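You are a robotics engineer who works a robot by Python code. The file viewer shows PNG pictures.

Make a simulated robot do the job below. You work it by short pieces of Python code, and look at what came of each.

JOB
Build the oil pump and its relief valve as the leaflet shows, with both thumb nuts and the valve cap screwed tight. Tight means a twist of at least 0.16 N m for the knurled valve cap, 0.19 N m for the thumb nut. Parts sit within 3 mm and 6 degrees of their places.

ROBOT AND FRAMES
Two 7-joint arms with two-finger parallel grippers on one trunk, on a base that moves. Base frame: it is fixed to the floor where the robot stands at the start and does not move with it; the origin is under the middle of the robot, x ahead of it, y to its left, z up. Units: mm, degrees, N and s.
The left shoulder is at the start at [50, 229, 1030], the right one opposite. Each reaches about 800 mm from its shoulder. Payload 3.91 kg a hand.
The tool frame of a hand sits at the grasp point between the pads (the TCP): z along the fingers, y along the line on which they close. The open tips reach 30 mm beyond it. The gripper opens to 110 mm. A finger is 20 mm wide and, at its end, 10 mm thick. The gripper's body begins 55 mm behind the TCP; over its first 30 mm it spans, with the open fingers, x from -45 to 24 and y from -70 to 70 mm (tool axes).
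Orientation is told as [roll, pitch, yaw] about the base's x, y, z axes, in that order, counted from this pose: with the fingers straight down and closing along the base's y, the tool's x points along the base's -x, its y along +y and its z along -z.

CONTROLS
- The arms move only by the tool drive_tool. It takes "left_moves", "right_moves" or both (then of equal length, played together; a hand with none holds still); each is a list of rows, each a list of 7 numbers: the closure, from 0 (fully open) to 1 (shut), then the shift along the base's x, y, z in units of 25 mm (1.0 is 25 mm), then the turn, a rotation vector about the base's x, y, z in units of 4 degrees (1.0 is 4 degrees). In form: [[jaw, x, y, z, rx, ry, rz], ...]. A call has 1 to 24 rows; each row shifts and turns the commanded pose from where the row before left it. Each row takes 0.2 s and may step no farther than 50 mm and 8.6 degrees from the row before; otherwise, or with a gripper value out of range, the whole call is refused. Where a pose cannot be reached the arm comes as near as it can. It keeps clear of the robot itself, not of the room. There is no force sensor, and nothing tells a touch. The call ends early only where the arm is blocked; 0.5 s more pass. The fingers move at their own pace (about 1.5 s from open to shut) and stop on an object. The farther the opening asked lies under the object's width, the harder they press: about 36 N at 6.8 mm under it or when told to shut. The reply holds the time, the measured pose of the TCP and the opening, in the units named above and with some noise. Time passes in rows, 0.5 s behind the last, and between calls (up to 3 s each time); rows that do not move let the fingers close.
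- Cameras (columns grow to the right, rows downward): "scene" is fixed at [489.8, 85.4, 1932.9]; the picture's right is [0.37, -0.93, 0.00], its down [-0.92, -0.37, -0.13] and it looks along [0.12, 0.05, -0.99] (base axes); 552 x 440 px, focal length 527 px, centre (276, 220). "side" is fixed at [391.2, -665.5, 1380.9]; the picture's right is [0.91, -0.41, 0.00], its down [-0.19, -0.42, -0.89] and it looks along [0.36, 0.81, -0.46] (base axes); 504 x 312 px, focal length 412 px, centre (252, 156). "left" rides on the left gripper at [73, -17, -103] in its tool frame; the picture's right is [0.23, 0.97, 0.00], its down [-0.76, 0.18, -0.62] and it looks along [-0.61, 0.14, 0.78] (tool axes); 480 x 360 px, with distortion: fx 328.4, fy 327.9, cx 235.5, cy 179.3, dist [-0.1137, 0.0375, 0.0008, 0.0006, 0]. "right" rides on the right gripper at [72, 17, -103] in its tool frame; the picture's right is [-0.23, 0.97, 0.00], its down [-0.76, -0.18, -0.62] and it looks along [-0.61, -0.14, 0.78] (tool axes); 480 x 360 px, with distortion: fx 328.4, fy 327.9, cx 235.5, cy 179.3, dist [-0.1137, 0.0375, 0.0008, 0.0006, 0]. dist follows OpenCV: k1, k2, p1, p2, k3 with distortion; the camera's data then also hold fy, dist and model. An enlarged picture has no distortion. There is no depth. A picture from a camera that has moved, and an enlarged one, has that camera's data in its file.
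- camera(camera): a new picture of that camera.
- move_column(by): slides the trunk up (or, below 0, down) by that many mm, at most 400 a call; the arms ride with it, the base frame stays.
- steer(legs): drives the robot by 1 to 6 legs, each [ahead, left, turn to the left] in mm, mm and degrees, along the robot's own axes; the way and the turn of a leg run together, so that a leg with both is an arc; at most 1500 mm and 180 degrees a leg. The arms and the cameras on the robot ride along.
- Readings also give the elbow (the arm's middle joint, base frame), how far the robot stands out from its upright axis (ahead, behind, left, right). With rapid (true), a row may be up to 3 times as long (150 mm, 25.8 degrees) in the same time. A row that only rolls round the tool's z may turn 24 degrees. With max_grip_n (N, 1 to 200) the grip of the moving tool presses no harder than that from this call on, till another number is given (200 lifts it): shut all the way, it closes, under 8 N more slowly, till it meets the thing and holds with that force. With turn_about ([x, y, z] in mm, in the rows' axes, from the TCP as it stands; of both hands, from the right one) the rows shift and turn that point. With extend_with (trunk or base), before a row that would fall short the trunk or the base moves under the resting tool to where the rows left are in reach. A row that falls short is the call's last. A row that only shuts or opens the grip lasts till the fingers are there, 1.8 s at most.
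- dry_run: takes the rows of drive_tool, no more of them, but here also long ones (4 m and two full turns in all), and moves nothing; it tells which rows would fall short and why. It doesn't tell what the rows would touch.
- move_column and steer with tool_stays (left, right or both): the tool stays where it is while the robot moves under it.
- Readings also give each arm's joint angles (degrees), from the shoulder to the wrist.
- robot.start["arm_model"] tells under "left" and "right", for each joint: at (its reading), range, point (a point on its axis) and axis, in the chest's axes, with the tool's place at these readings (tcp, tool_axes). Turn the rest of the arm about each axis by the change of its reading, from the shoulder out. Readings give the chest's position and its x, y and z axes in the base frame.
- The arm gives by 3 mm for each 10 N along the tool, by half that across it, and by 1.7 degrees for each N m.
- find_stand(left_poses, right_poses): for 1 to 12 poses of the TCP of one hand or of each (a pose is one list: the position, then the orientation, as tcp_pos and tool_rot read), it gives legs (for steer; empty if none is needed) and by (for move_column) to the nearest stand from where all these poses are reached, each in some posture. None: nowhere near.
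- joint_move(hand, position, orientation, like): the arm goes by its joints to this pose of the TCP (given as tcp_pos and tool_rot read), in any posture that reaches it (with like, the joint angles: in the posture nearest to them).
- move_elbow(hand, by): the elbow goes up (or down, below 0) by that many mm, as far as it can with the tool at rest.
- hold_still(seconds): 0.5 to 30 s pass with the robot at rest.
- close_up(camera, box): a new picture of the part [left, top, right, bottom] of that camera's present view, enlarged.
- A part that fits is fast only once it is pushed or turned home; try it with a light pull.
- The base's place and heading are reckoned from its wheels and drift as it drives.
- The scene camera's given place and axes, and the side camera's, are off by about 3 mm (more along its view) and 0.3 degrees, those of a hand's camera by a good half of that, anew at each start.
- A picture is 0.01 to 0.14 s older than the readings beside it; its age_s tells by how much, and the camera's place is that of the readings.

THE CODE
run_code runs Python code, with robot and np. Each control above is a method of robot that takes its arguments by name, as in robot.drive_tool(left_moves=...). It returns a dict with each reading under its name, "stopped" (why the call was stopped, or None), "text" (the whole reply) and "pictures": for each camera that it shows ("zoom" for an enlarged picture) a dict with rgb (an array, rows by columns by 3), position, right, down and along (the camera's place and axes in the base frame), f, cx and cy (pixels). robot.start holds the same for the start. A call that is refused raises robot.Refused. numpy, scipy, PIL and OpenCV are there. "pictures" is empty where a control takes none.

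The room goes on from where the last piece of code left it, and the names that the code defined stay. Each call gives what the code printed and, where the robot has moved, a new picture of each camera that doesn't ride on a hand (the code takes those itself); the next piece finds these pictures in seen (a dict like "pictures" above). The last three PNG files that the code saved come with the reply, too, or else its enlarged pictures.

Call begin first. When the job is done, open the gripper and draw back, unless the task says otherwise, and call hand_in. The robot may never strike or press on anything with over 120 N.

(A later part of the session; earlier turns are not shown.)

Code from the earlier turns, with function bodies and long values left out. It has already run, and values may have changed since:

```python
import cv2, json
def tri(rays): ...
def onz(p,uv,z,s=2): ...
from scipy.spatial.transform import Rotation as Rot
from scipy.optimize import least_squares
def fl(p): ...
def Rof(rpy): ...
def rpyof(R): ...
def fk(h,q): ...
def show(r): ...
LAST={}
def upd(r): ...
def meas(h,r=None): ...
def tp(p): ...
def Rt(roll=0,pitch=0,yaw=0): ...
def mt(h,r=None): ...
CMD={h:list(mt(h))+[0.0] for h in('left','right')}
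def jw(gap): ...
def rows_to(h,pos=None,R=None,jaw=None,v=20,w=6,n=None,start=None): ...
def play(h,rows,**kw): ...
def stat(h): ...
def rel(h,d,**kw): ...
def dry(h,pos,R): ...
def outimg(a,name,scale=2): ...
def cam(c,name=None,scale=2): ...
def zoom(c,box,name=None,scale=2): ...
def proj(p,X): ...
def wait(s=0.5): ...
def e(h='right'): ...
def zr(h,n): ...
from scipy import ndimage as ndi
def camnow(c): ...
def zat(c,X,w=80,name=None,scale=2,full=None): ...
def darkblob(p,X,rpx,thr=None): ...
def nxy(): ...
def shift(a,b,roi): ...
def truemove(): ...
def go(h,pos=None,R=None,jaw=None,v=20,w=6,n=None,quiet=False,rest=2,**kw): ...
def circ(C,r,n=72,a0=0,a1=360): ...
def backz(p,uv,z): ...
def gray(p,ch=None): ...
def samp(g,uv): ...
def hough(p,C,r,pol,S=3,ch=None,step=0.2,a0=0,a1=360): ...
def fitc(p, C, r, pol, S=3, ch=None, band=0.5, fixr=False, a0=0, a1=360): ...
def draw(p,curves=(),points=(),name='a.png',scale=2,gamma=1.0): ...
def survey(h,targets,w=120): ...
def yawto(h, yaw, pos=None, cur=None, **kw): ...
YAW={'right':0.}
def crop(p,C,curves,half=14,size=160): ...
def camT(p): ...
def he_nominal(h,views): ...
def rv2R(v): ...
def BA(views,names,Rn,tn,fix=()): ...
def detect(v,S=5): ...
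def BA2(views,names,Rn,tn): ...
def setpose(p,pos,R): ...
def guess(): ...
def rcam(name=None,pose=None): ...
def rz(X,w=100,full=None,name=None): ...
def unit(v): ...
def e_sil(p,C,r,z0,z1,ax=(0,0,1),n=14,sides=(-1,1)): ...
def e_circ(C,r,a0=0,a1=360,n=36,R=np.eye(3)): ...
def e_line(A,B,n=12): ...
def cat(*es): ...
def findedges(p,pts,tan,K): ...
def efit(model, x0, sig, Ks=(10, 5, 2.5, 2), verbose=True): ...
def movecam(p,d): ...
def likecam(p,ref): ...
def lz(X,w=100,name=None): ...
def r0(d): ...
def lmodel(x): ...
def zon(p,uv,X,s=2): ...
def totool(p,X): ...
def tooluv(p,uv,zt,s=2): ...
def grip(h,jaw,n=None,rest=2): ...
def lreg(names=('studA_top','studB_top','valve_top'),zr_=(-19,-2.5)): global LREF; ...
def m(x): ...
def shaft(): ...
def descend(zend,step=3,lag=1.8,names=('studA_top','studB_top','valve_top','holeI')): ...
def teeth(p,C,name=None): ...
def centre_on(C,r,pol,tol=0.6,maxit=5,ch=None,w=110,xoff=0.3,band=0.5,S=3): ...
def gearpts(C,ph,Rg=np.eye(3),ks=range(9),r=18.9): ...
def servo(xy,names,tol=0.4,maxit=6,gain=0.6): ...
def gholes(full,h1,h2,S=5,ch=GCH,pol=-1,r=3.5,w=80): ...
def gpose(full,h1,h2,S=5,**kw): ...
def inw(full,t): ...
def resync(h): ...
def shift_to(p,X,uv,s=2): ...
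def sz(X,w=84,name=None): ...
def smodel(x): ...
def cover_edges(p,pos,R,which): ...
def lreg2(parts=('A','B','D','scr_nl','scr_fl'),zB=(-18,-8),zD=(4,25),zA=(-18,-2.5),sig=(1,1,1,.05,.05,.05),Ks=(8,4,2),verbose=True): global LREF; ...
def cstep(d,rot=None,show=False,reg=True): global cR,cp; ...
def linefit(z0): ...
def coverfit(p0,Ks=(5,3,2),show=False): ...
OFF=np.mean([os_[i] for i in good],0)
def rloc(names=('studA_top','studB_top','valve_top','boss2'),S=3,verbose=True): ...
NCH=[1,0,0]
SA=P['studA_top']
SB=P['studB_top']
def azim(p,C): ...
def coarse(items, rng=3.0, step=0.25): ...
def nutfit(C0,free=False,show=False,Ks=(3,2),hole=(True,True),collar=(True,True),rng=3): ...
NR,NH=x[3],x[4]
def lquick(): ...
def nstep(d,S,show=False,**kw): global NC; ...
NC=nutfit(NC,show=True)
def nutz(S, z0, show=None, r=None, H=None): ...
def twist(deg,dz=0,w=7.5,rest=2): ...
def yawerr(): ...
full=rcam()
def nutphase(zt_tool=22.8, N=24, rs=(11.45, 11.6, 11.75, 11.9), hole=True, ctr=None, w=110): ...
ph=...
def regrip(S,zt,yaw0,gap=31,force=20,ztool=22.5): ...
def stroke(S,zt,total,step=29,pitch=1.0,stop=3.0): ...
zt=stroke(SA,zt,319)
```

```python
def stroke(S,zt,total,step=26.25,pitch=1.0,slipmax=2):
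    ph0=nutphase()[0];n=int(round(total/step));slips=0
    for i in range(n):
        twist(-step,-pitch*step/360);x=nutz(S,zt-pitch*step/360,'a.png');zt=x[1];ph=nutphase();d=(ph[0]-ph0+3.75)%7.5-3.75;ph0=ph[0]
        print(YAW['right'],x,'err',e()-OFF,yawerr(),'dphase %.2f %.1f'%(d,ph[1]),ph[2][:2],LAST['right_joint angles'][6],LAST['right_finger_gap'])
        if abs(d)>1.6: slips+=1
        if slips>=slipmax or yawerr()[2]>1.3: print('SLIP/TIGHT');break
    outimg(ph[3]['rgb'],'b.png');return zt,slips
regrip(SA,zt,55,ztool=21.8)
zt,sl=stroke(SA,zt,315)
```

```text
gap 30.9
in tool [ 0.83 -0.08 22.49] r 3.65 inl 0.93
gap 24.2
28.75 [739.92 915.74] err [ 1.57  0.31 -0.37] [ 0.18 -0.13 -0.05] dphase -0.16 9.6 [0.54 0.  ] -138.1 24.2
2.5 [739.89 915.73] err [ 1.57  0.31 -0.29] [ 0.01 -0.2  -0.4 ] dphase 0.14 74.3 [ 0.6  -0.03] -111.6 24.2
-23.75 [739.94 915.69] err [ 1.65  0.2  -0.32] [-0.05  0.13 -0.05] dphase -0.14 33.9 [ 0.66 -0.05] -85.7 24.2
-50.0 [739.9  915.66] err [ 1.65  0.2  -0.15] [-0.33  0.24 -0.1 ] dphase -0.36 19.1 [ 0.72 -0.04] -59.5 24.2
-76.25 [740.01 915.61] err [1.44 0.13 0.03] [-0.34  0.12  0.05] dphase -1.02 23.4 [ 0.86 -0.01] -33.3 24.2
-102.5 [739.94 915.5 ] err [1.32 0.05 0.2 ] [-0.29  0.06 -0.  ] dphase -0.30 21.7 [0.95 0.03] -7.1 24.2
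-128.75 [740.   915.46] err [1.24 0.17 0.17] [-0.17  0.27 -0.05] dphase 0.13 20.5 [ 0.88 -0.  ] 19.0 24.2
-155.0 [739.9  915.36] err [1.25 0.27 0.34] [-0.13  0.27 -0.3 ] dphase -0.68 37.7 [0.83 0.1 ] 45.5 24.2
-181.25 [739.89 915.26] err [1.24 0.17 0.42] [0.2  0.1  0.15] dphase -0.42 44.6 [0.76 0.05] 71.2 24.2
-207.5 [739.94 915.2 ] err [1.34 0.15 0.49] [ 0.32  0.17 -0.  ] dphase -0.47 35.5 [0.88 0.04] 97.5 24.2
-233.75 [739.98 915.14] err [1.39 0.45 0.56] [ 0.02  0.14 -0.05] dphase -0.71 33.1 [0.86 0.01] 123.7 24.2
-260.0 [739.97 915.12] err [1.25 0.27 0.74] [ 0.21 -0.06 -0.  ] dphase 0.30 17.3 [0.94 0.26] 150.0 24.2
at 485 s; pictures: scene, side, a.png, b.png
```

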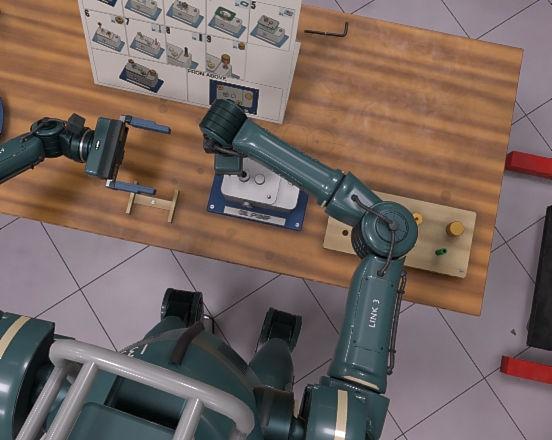

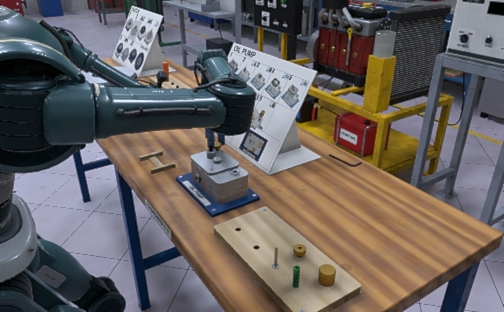

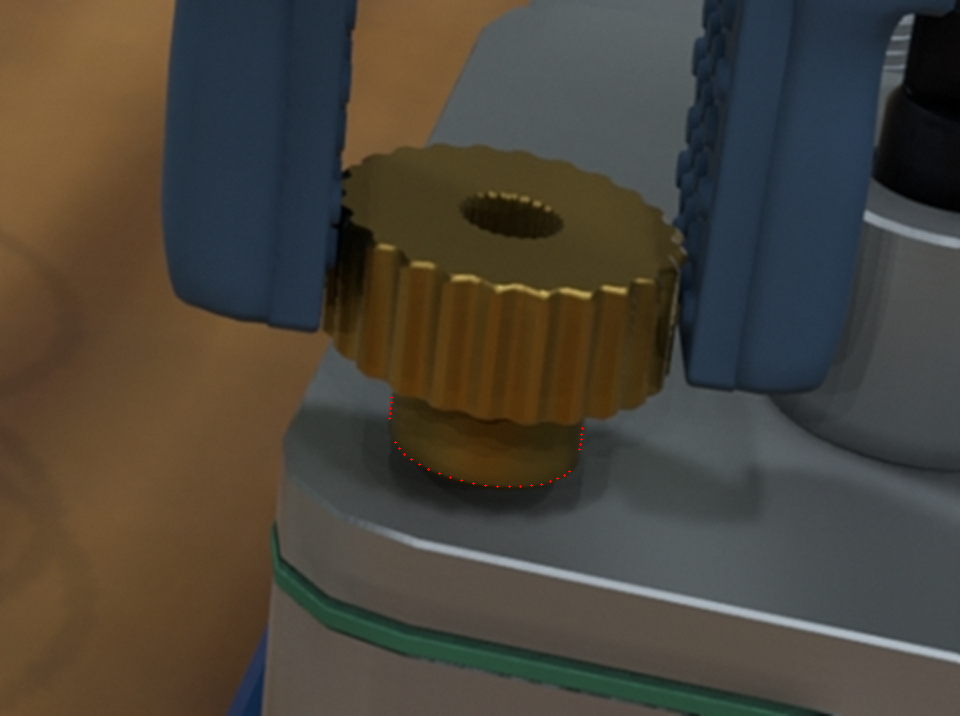

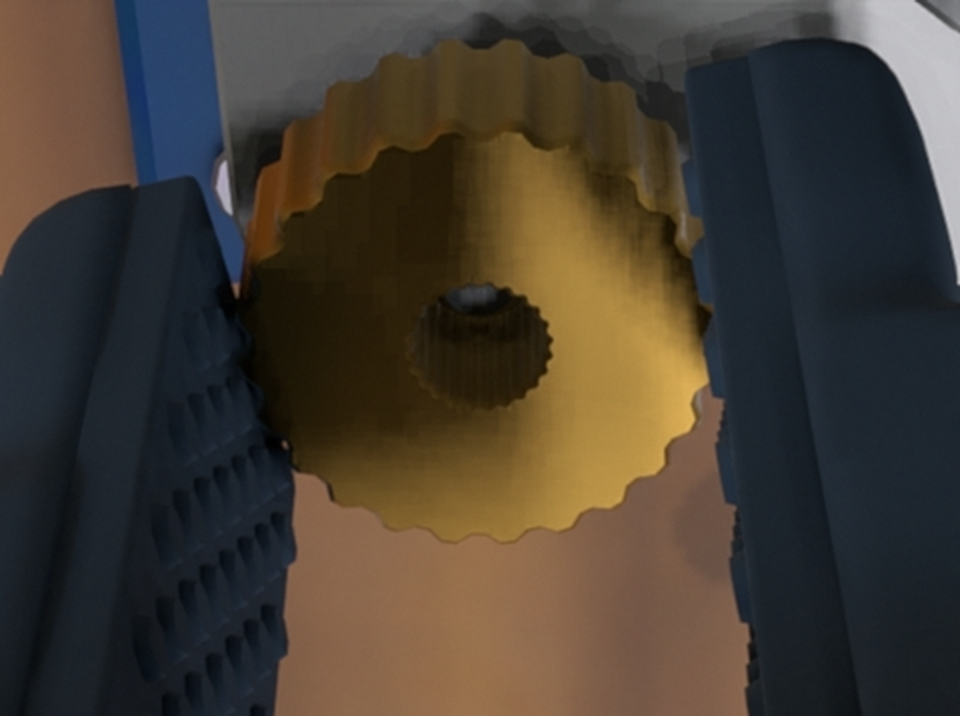

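```python
regrip(SA,zt,55,ztool=21.5)
zt,sl=stroke(SA,zt,315)
```

```text
gap 31.0
in tool [ 1.4   0.15 22.85] r 3.62 inl 0.97
in tool [-0.32 -0.04 23.39] r 3.63 inl 0.96
gap 23.9
28.75 [739.98 914.95] err [ 0.53 -0.73  2.4 ] [0.22 0.01 0.05] dphase 1.03 3.4 [-0.04  0.2 ] -138.0 23.8
2.5 [739.9  914.86] err [0.06 0.06 3.67] [ 0.01 -0.2   0.1 ] dphase 0.31 70.7 [0.05 0.26] -111.7 23.8
-23.75 [740.02 914.76] err [0.91 0.93 3.14] [0.04 0.09 0.15] dphase 0.40 63.5 [0.14 0.25] -85.8 23.6
-50.0 [739.95 914.76] err [1.19 1.39 3.12] [ 0.06 -0.08  0.1 ] dphase 0.26 22.0 [0.17 0.22] -59.4 23.6
-76.25 [739.94 914.7 ] err [1.24 1.07 3.59] [-0.02  0.1   0.05] dphase -0.13 22.9 [0.34 0.26] -33.3 23.6
-102.5 [739.88 914.66] err [1.67 0.6  3.56] [0.12 0.08 0.2 ] dphase 2.79 21.4 [0.89 0.23] -7.3 23.5
-128.75 [739.97 914.56] err [2.21 0.81 2.34] [0.14 0.02 0.05] dphase 0.55 18.5 [0.89 0.2 ] 18.9 23.5
-155.0 [739.92 914.45] err [2.26 0.5  2.31] [0.4  0.08 0.1 ] dphase 0.33 36.2 [0.83 0.24] 44.9 23.5
-181.25 [739.95 914.38] err [2.33 0.28 2.28] [ 0.4  -0.11 -0.15] dphase 0.17 49.2 [0.84 0.19] 71.4 23.5
-207.5 [740.   914.32] err [2.2  0.71 2.35] [ 0.4 -0.1  0.1] dphase 0.35 27.8 [0.89 0.17] 97.6 23.5
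-233.75 [739.95 914.28] err [2.16 0.51 2.33] [ 0.42 -0.06 -0.05] dphase -0.16 27.6 [0.88 0.1 ] 123.6 23.5
-260.0 [739.92 914.18] err [1.85 0.46 2.3 ] [ 0.33 -0.14  0.1 ] dphase 0.67 13.5 [0.83 0.37] 149.8 23.5
at 517 s; pictures: scene, side, a.png, b.png
```

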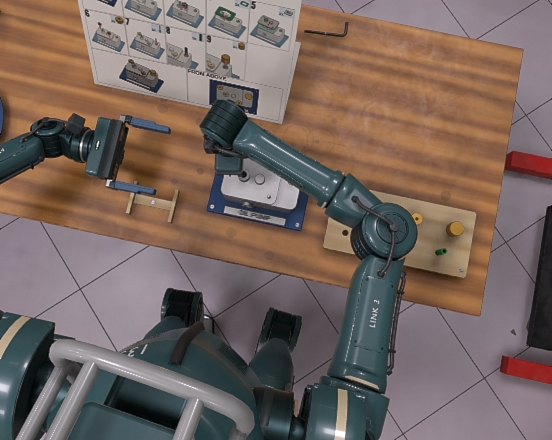

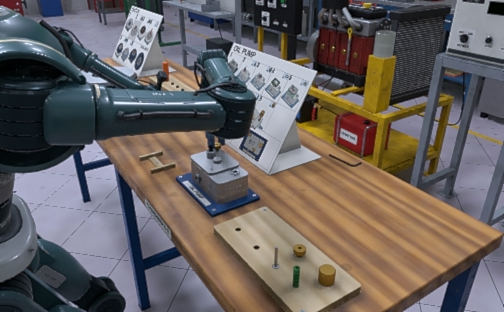

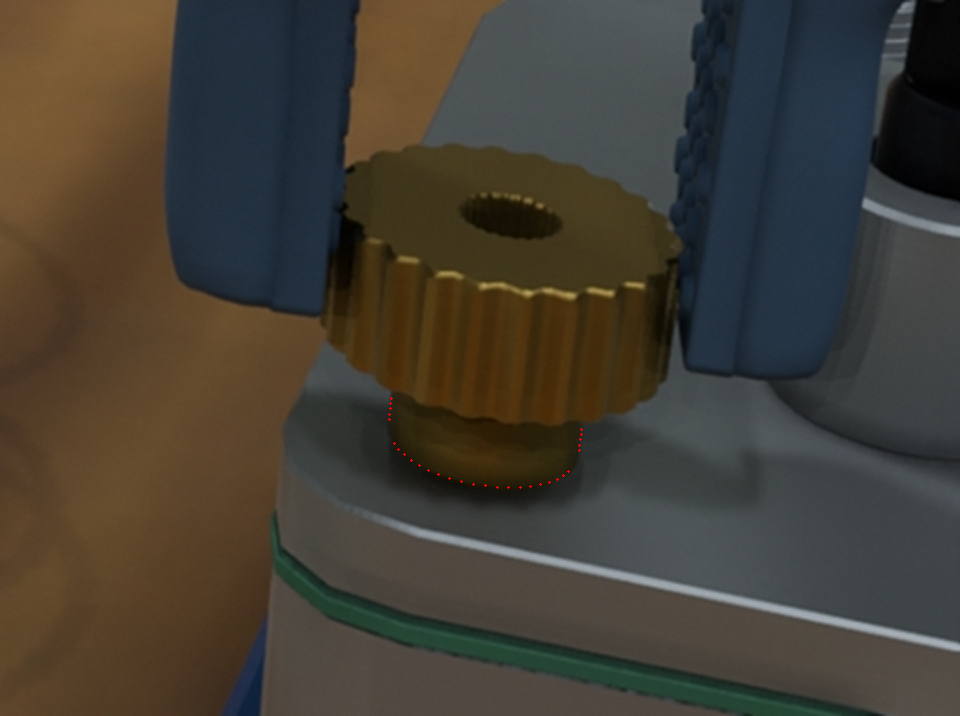

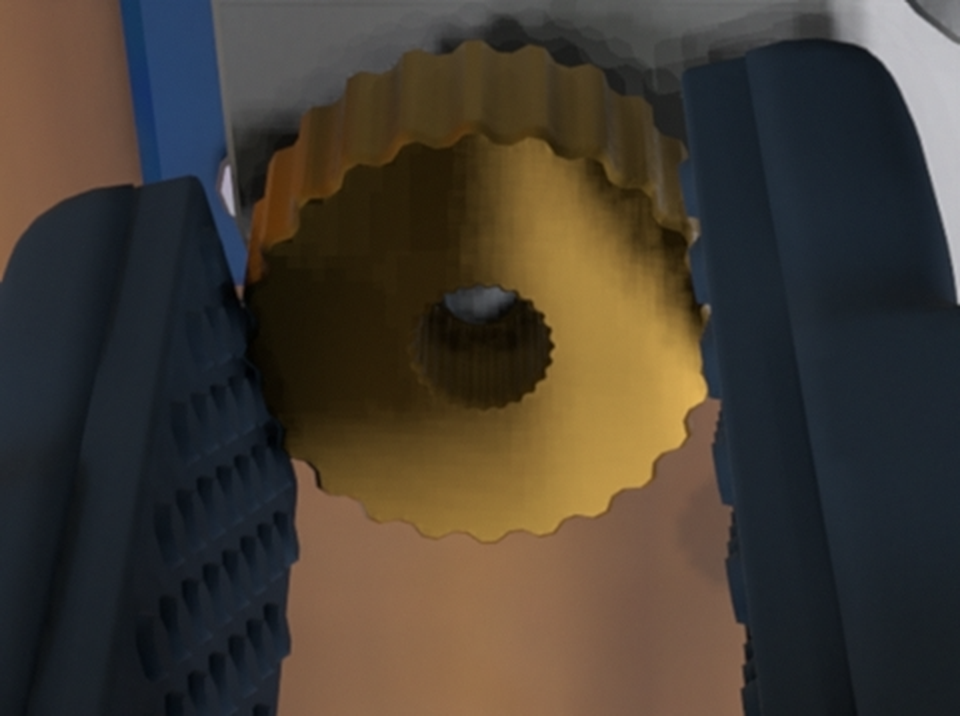

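```python
regrip(SA,zt,55,ztool=20.3)
zt,sl=stroke(SA,zt,315,pitch=0.5)
```

```text
gap 30.7
in tool [ 0.47 -0.2  22.66] r 3.63 inl 0.97
gap 24.1
28.75 [739.97 914.06] err [1.01 0.91 3.71] [ 0.19 -0.35  0.15] dphase 0.00 2.2 [0.94 0.2 ] -138.0 24.1
2.5 [739.94 913.96] err [1.14 1.09 3.74] [0.  0.  0.3] dphase 0.77 71.6 [1.08 0.15] -112.3 24.1
-23.75 [739.92 913.87] err [1.14 1.09 3.68] [ 0.   -0.   -0.15] dphase -0.02 51.8 [1.05 0.18] -85.7 24.1
-50.0 [739.96 913.88] err [1.26 1.17 3.61] [-0.14  0.01  0.1 ] dphase -0.21 19.2 [1.09 0.18] -59.5 24.1
-76.25 [740.01 913.88] err [1.26 1.17 3.65] [-0.1  -0.02  0.05] dphase -0.74 25.3 [1.07 0.12] -33.4 24.1
-102.5 [739.96 913.82] err [ 1.81 -0.95  3.09] [0.14 0.17 0.1 ] dphase 3.03 24.2 [2.12 0.17] -7.5 23.8
-128.75 [739.92 913.83] err [ 1.45 -0.69  3.52] [-0.05  0.42  0.05] dphase 0.67 18.6 [2.3  0.22] 18.8 23.7
-155.0 [739.94 913.7 ] err [-0.4  -0.27  4.86] [0.23 0.44 0.3 ] dphase -1.21 32.3 [2.24 0.31] 44.5 23.7
-181.25 [739.94 913.72] err [-0.63  0.17  4.9 ] [0.11 0.5  0.55] dphase -1.19 41.9 [2.36 0.3 ] 70.4 23.7
-207.5 [739.94 913.62] err [ 1.26 -0.04  4.23] [0.13 0.04 0.5 ] dphase -1.97 25.9 [2.46 0.25] 96.7 23.7
SLIP/TIGHT
at 545 s; pictures: scene, side, a.png, b.png
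```

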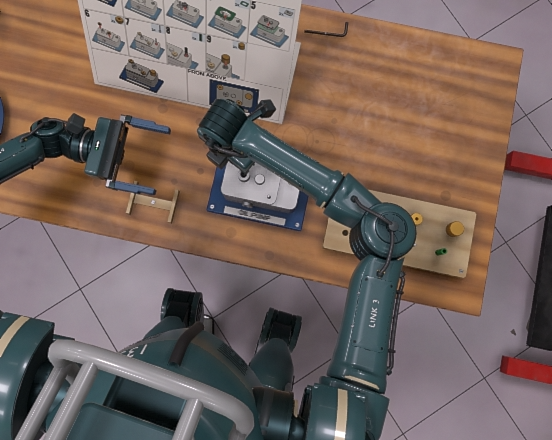

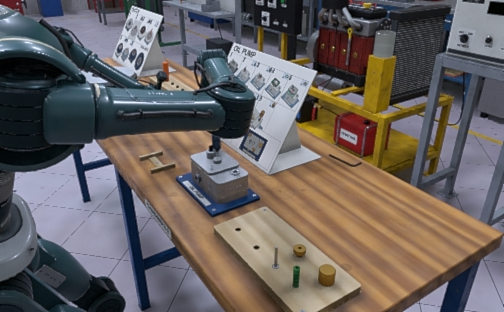

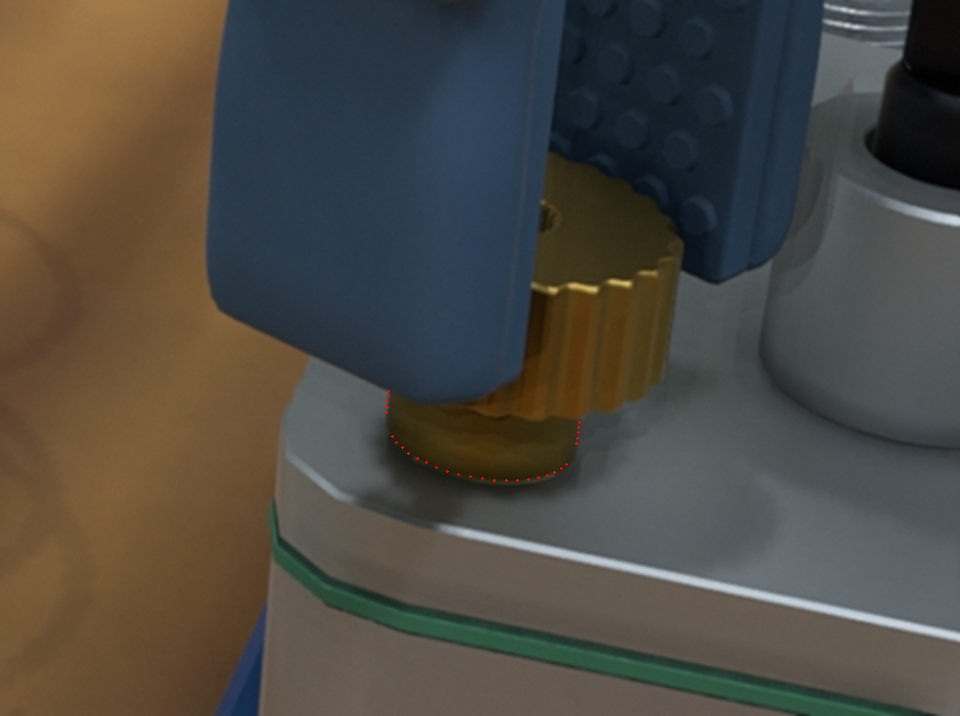

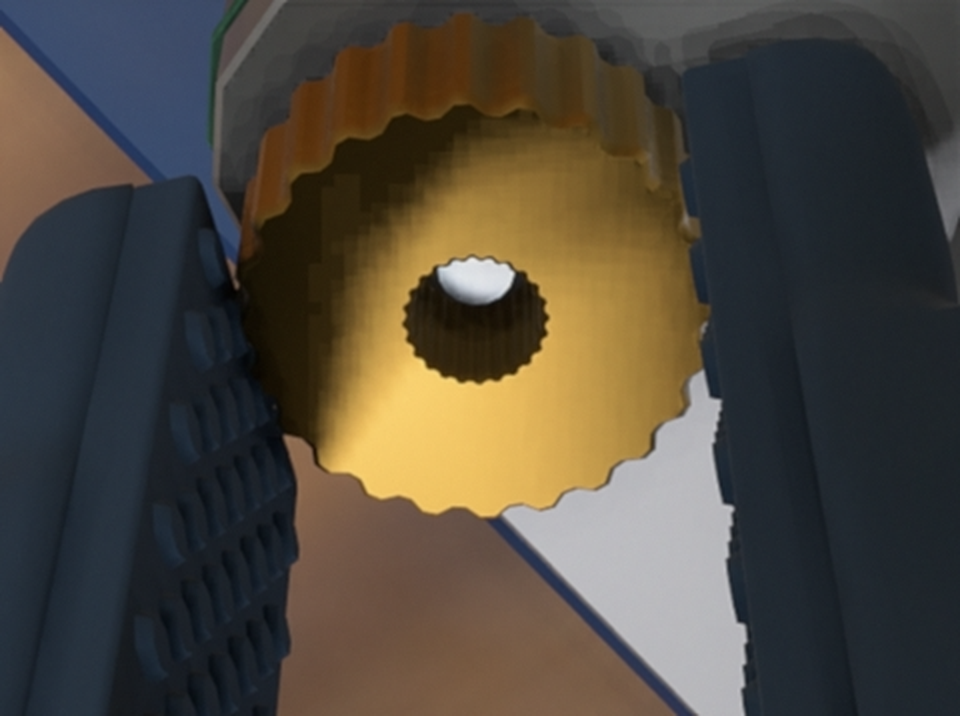

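```python
def snap():
    p=rcam();raw=tp(robot.camera(camera='right')['pictures']['right'])
    return dict(p=p,R=camT(raw),q7=LAST['right_joint angles'][6],yaw=yawerr()[2])
def picrot(a,b,zplane):
    # yaw change of the hand between two pictures from tracked background features
    pa,pb=a['p'],b['p'];A=cv2.cvtColor(pa['rgb'],cv2.COLOR_RGB2GRAY);B=cv2.cvtColor(pb['rgb'],cv2.COLOR_RGB2GRAY)
    mask=np.zeros_like(A);mask[5:185,5:475]=255;mask[70:,125:355]=0
    k=cv2.goodFeaturesToTrack(cv2.GaussianBlur(A,(0,0),1),200,0.005,7,mask=mask)
    k2,st,er=cv2.calcOpticalFlowPyrLK(A,B,k,None,winSize=(21,21));ok=st.ravel()==1
    u,v=k[ok,0].astype(float),k2[ok,0].astype(float);X=backz(pa,u,zplane);pos,R=pa['pose']
    s=least_squares(lambda x:np.r_[(proj(setpose(pa,pos+x[:3],rv2R(x[3:])@R),X)-v).ravel(),x[:3]*0.05,x[3:5]*1.0],np.zeros(6),loss='cauchy',f_scale=0.2)
    return s.x
def springback(gap):
    a=snap();grip('right',jw(gap),rest=3);b=snap()
    d=np.degrees(Rot.from_matrix(b['R']@a['R'].T).as_rotvec());pr=picrot(a,b,830)
    print('spring-back: camera axes',d,'q7',b['q7']-a['q7'],'yaw',b['yaw']-a['yaw'],'picture',pr,'=> %.2f N m'%(-pr[5]/1.7))
    return a,b
a,b=springback(28)
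outimg(b['p']['rgb'],'a.png')
```

```text
gap 27.7
spring-back: camera axes [ 0.03  0.13 -0.09] q7 0.0 yaw -0.10008752031044382 picture [ 2.73 -3.12  1.57  0.75  0.55 -0.2 ] => 0.12 N m
at 547 s; pictures: scene, side, a.png
```

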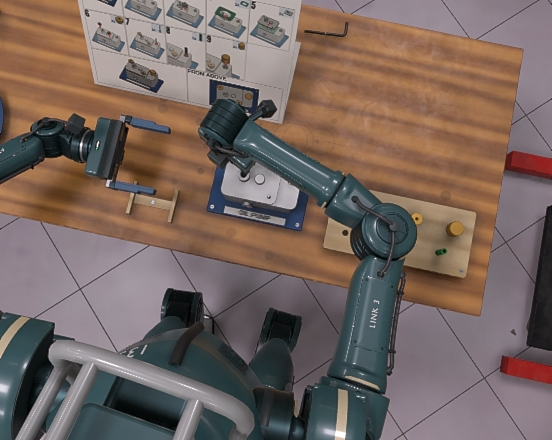

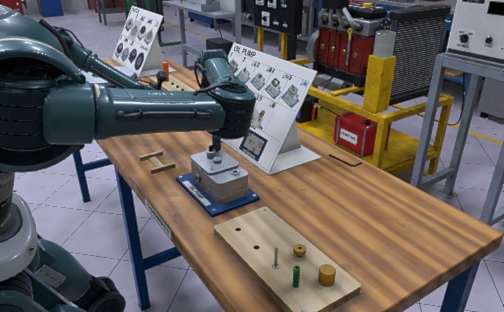

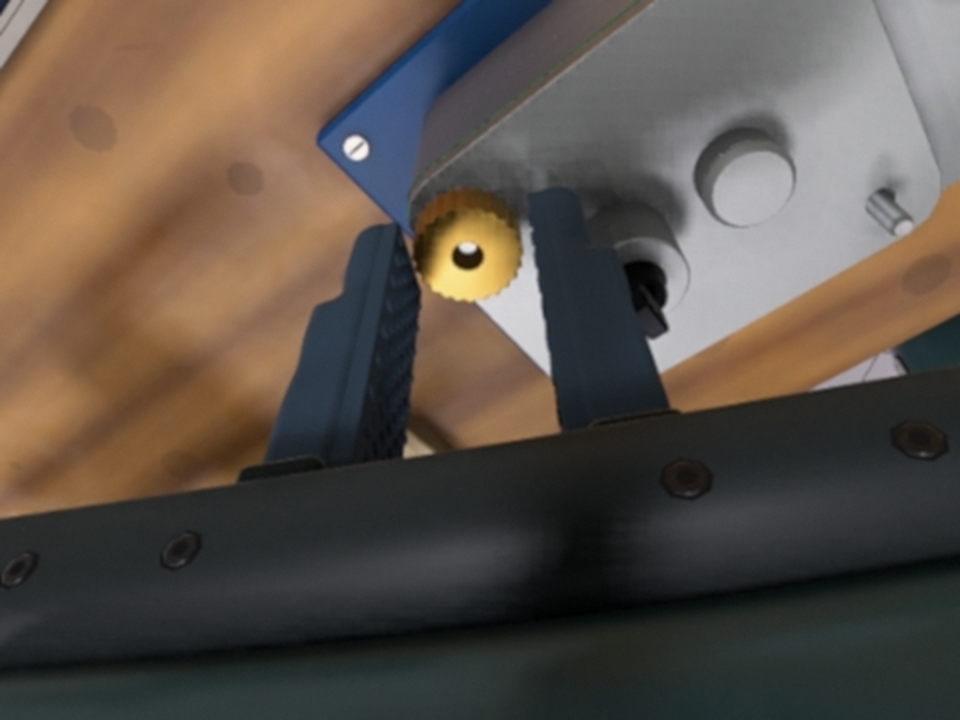

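```python
def finesteps(S,zt,nmax,step=3.0,need=4,phasefn=None):
    phasefn=phasefn or nutphase
    ph=phasefn();ph0=ph[0];run=0;tot=0
    for i in range(nmax):
        twist(-step,0,w=1.5,rest=1);ph=phasefn();d=(ph0-ph[0]+2.25)%7.5-2.25;ph0=ph[0];tot+=step-d
        print('%.1f slip %.2f (%.0f) nut turned %.1f lag %.2f'%(YAW['right'],d,ph[1],tot,yawerr()[2]),ph[2][:2],LAST['right_finger_gap'])
        run=run+1 if d>0.7*step else 0
        if run>=need: print('STOPPED TURNING');break
    outimg(ph[3]['rgb'],'b.png');return run>=need
regrip(SA,zt,-112,ztool=20.0,force=25)
ok=finesteps(SA,zt,28)
print(nutz(SA,zt,'a.png'))
```

```text
gap 30.5
in tool [ 1.91  0.78 22.87] r 3.60 inl 0.94
in tool [ 1.52  0.17 22.52] r 3.60 inl 0.96
in tool [-0.28 -0.12 22.97] r 3.61 inl 0.99
gap 23.4
-115.0 slip 2.52 (19) nut turned 0.5 lag 0.40 [-0.3  0.2] 23.7
-118.0 slip 1.67 (18) nut turned 1.8 lag 0.60 [-0.38  0.2 ] 23.7
-121.0 slip 0.72 (20) nut turned 4.1 lag 0.70 [-0.37  0.2 ] 23.7
-124.0 slip -0.06 (17) nut turned 7.2 lag 0.40 [-0.36  0.21] 23.7
-127.0 slip 0.32 (17) nut turned 9.8 lag 0.70 [-0.29  0.19] 23.7
-130.0 slip 0.67 (19) nut turned 12.2 lag 0.80 [-0.25  0.2 ] 23.7
-133.0 slip 0.18 (18) nut turned 15.0 lag 0.50 [-0.25  0.2 ] 23.7
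-136.0 slip 0.57 (19) nut turned 17.4 lag 0.80 [-0.16  0.2 ] 23.7
-139.0 slip 0.26 (19) nut turned 20.2 lag 0.70 [-0.16  0.21] 23.8
-142.0 slip 2.70 (16) nut turned 20.5 lag 0.70 [-0.63  0.21] 23.9
-145.0 slip 2.81 (21) nut turned 20.7 lag 0.40 [-0.36  0.2 ] 23.9
-148.0 slip 2.38 (26) nut turned 21.3 lag 0.50 [-0.2   0.21] 23.9
-151.0 slip 2.75 (31) nut turned 21.5 lag 0.50 [-0.6   0.22] 23.9
STOPPED TURNING
[739.92 913.65]
at 567 s; pictures: scene, side, b.png, a.png
```

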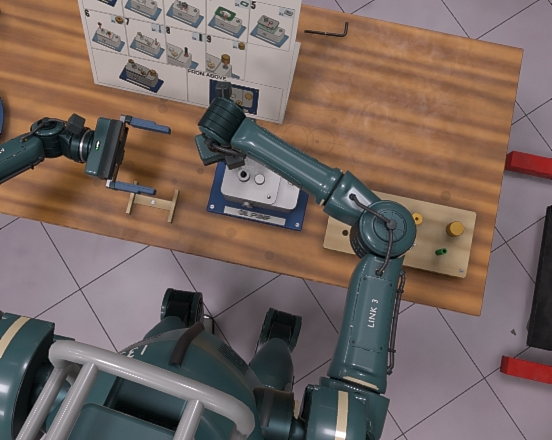

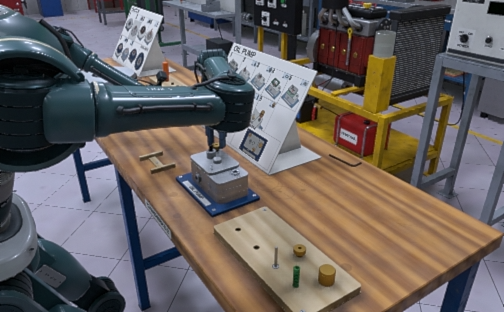

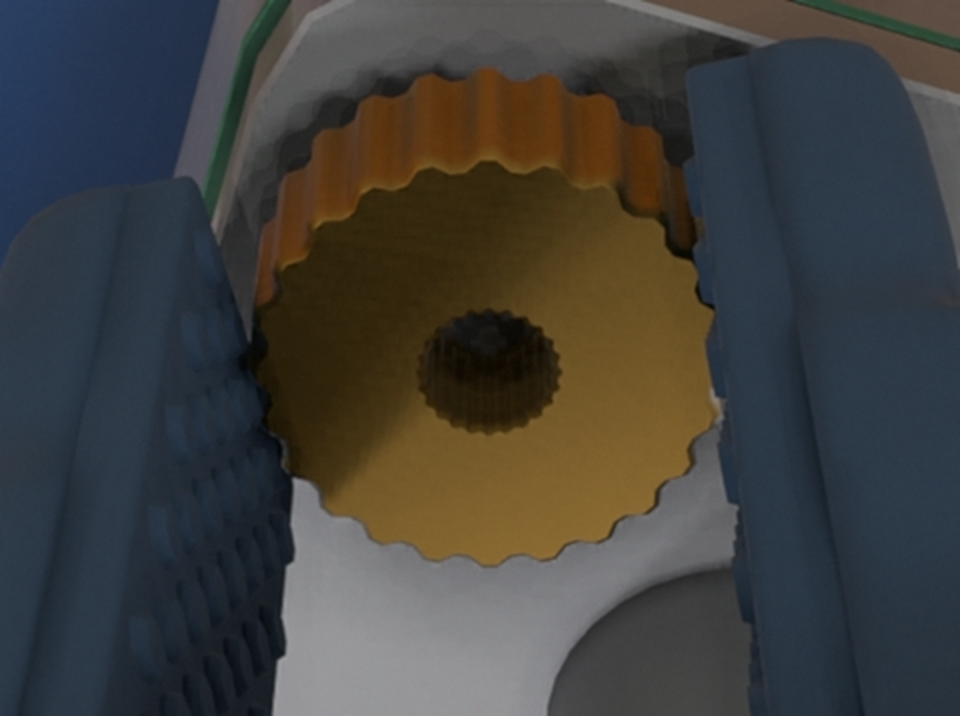

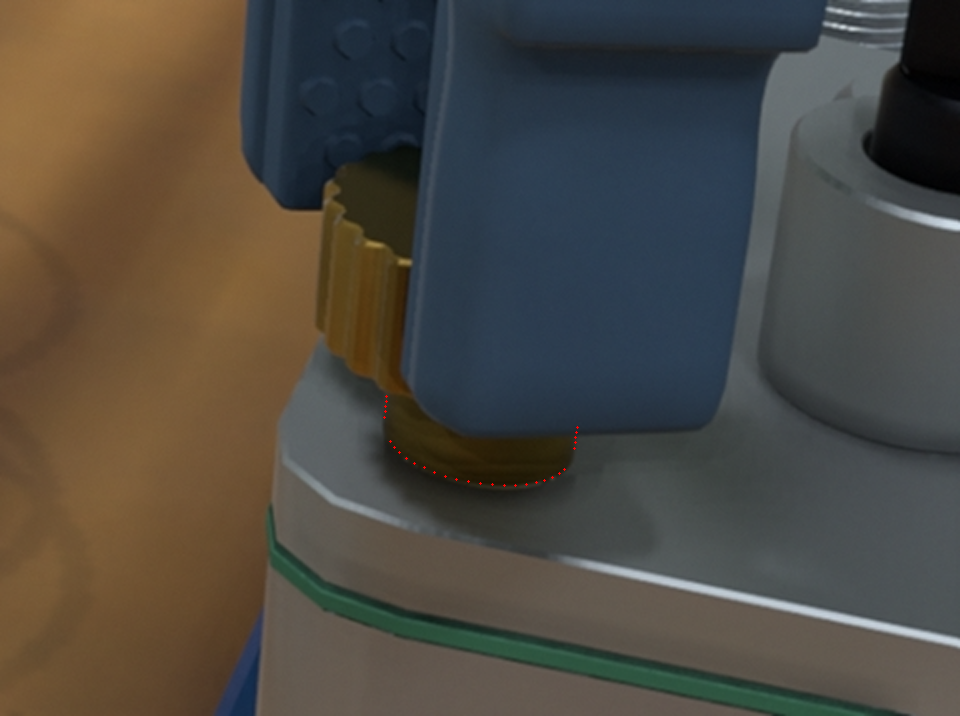

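```python
grip('right',jw(32),rest=2)
rel('right',[0,0,20],v=4,quiet=True);rel('right',[0,0,30],v=10,quiet=True)
yawto('right',0,[720,20,985],quiet=True)
go('right',[702.5,-253,960],Rt(),jaw=jw(38),v=25,quiet=True)
go('right',[702.5,-253,915],v=10)
full=rcam('a.png');g=rz([702.5,-253,853],100,full)
f=fitc(g,[702.5,-253,856.3],3.58,1,S=5,band=0.6,ch=NCH);print(f)
draw(g,[circ(f['C'],f['r']),circ(f['C'],12.2)],name='b.png')
```

```text
gap 32.0
right pos [ 704.89 -254.72  918.8 ] rpy [-0.3 -0.1  0.3] err [ 2.39 -1.72  3.8 ] [-0.3 -0.1  0.3] gap 38.1 q [78.3, 67.7, -87.9, 101.4, -96.3, 82.3, -146.5]
{'C': array([ 701.36, -252.21,  856.3 ]), 'r': np.float64(3.6190168786621086), 'uv': array([244.11, 184.75]), 'inl': 1.0, 'sc': np.float64(40.0)}
at 580 s; pictures: scene, side, a.png, b.png
```

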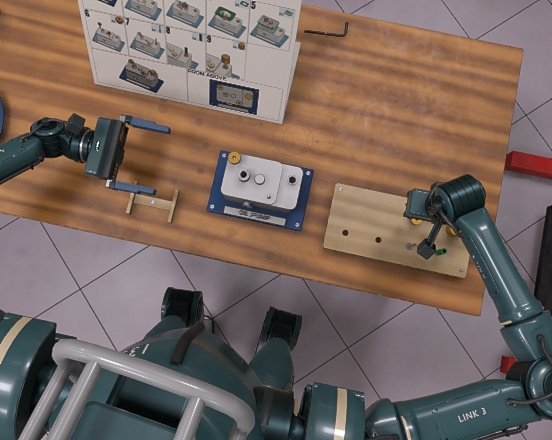

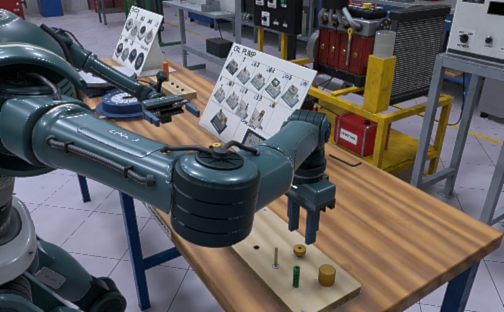

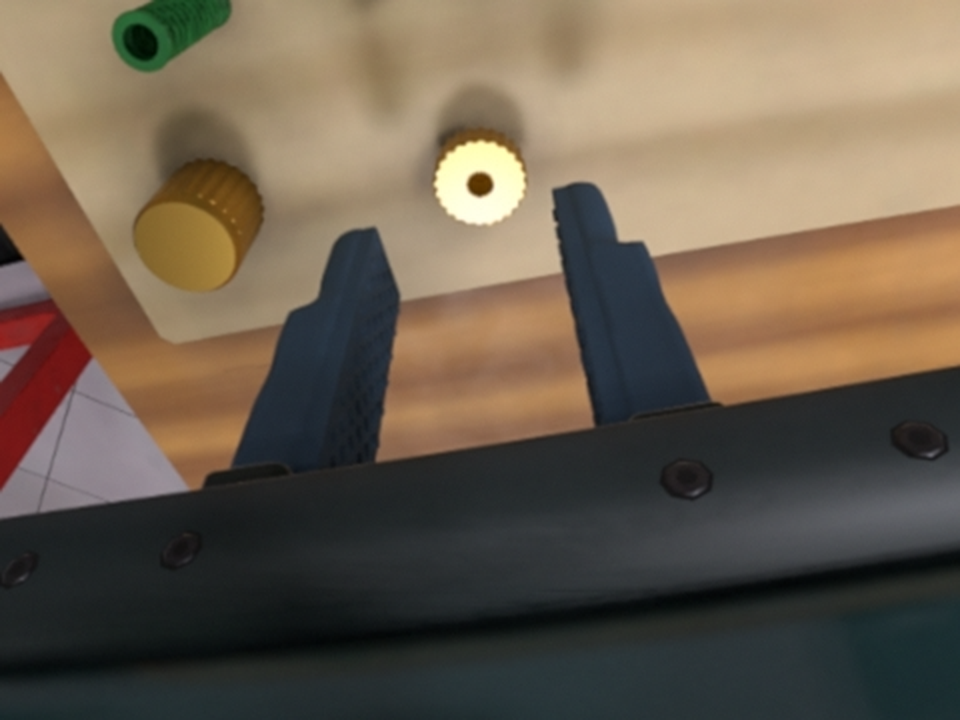

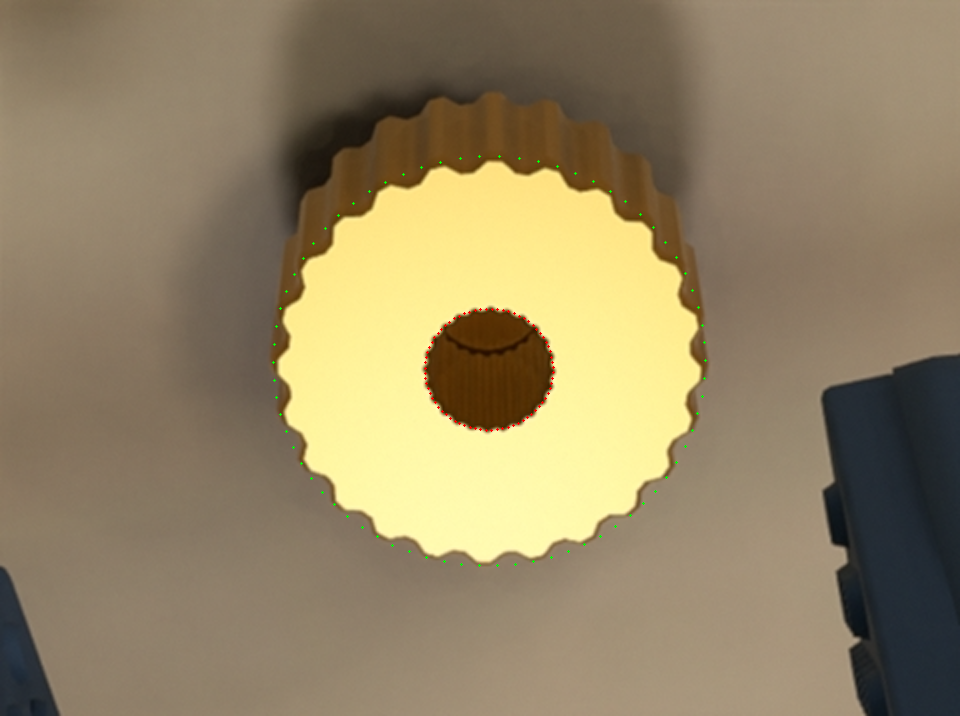

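```python
go('right',[700.8,-251.8,877.5],v=6,quiet=True)
g,f=centre_on([701.3,-252.2,856.3],3.6,1,ch=NCH,xoff=0.0,tol=0.6,maxit=5)
grip('right',1.0,20,rest=4)
g=rz(f['C'],100);f=fitc(g,f['C'],3.58,1,S=2,band=0.5,ch=NCH);print(totool(g,f['C']),f['r'])
rel('right',[0,0,15],v=3,quiet=True)
go('right',[701,-252,975],v=15,quiet=True)
go('right',[690,-80,980],Rt(yaw=25),v=25,quiet=True)
go('right',[SB[0],SB[1],980],Rt(yaw=55),v=20,quiet=True);YAW['right']=55
go('right',[SB[0],SB[1],954],v=6)
lreg2(parts=('B','scr_nl','scr_fl'),zB=(-10,-2.5),sig=(1,.3,1,.02,.02,.02),Ks=(7,4,2))
NC=nutfit(guess()[0]-[0,0,22],show=True,rng=4);print(NC-SB)
```

```text
in tool [ 1.12  0.95 22.65] r 3.61 inl 0.99
in tool [ 0.44  1.02 22.56] r 3.58 inl 1.00
in tool [-0.09 -0.87 23.43] r 3.58 inl 1.00
in tool [-0.13 -0.94 22.67] r 3.59 inl 1.00
in tool [ 0.01 -0.05 22.71] r 3.59 inl 1.00
gap 23.5
[-0.05  0.23 22.7 ] 3.60597836562721
right pos [683.39  52.87 959.  ] rpy [ 0.2 -0.3 55.2] err [4.36 0.4  5.  ] [ 0.36 -0.01  0.2 ] gap 23.5 q [82.8, 25.2, -87.5, 103.5, -96.5, 90.7, -157.3]
  fit [ 0.06  0.1  -0.09  0.    0.    0.01] inl 51/64
  fit [682.02  53.51 932.28] inl 62/76
[ 2.99  1.04 23.87]
at 595 s; pictures: scene, side, a.png, b.png
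```

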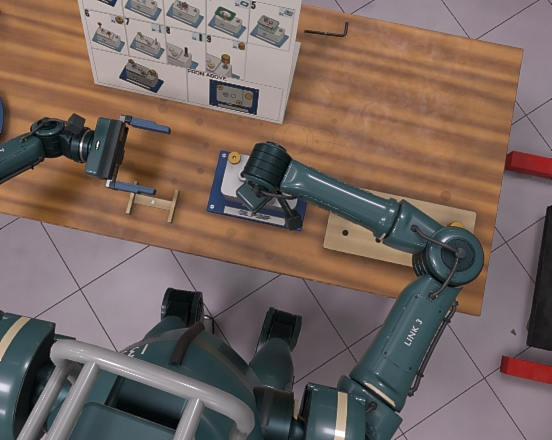

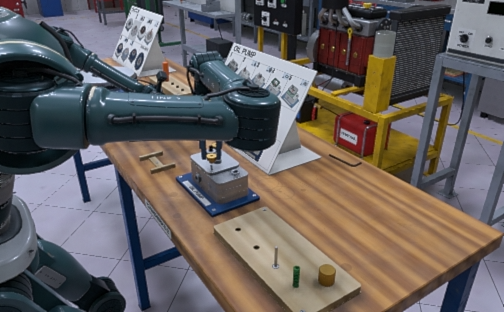

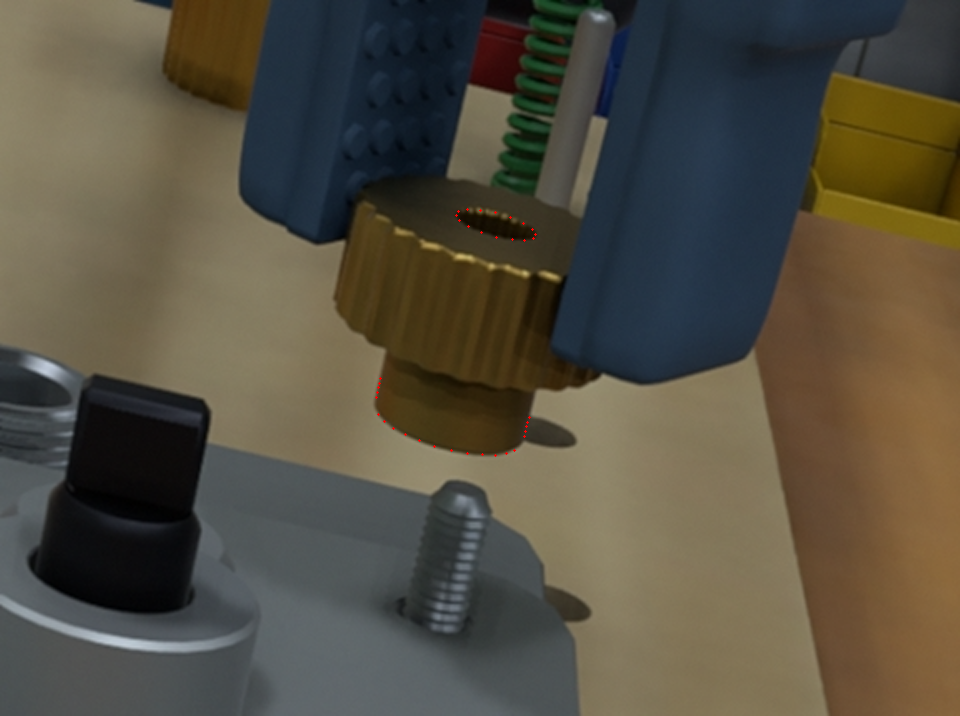

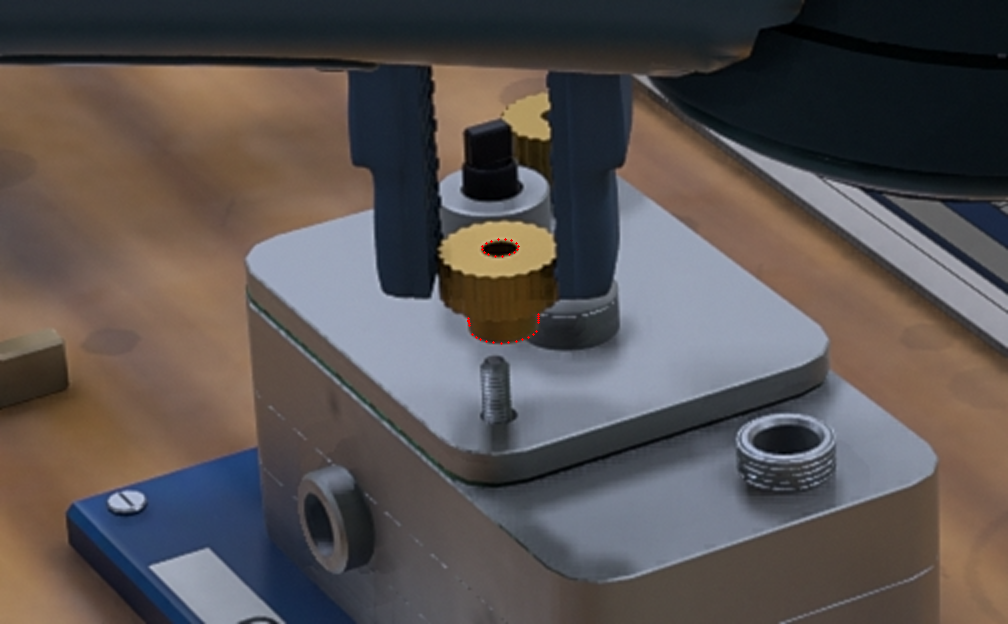

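```python
er=NC-SB
er=nstep(np.array([-0.8*er[0],-0.8*er[1],-3]),SB)
for i in range(4):
    if np.linalg.norm(er[:2])<0.5: break
    er=nstep(np.array([-0.6*er[0],-0.6*er[1],0]),SB)
base=NC[2]-CMD['right'][0][2]
for i in range(11):
    k=0.4 if np.linalg.norm(er[:2])>0.45 else 0
    er=nstep(np.array([-k*er[0],-k*er[1],-1.5]),SB)
    if NC[2]-CMD['right'][0][2]>base+1.9: print('LAG');break
NC=nutfit(NC,show=True)
```

```text
fit [678.74  52.97 929.62] inl 63/76
   off [-0.29  0.49] bottom above stud top 3.33 top-cmd -21.38
  fit [679.78  53.05 929.52] inl 62/76
   off [0.76 0.58] bottom above stud top 3.23 top-cmd -21.48
  fit [678.99  51.9  929.33] inl 60/76
   off [-0.04 -0.57] bottom above stud top 3.04 top-cmd -21.67
  fit [679.01  51.86 929.33] inl 58/76
   off [-0.02 -0.61] bottom above stud top 3.03 top-cmd -21.67
  fit [679.03  51.87 929.34] inl 59/76
   off [ 0.  -0.6] bottom above stud top 3.05 top-cmd -21.66
  fit [679.41  52.83 928.04] inl 67/76
   off [0.39 0.35] bottom above stud top 1.74 top-cmd -21.46
  fit [678.35  51.7  926.06] inl 66/76
   off [-0.67 -0.77] bottom above stud top -0.24 top-cmd -21.94
  fit [678.85  52.56 924.88] inl 68/76
   off [-0.17  0.09] bottom above stud top -1.42 top-cmd -21.62
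  fit [678.84  52.93 923.58] inl 67/76
   off [-0.18  0.45] bottom above stud top -2.71 top-cmd -21.42
  fit [678.8   52.85 922.47] inl 71/76
   off [-0.23  0.37] bottom above stud top -3.82 top-cmd -21.03
  fit [678.87  52.82 920.19] inl 70/76
   off [-0.15  0.35] bottom above stud top -6.10 top-cmd -21.81
  fit [679.01  52.26 918.08] inl 67/76
   off [-0.01 -0.21] bottom above stud top -8.21 top-cmd -22.42
  fit [678.99  52.3  918.1 ] inl 68/76
   off [-0.03 -0.17] bottom above stud top -8.20 top-cmd -20.90
  fit [678.99  52.27 918.09] inl 66/76
   off [-0.04 -0.2 ] bottom above stud top -8.20 top-cmd -19.41
LAG
  fit [678.98  52.16 918.12] inl 64/76
at 606 s; pictures: scene, side, a.png, b.png
```

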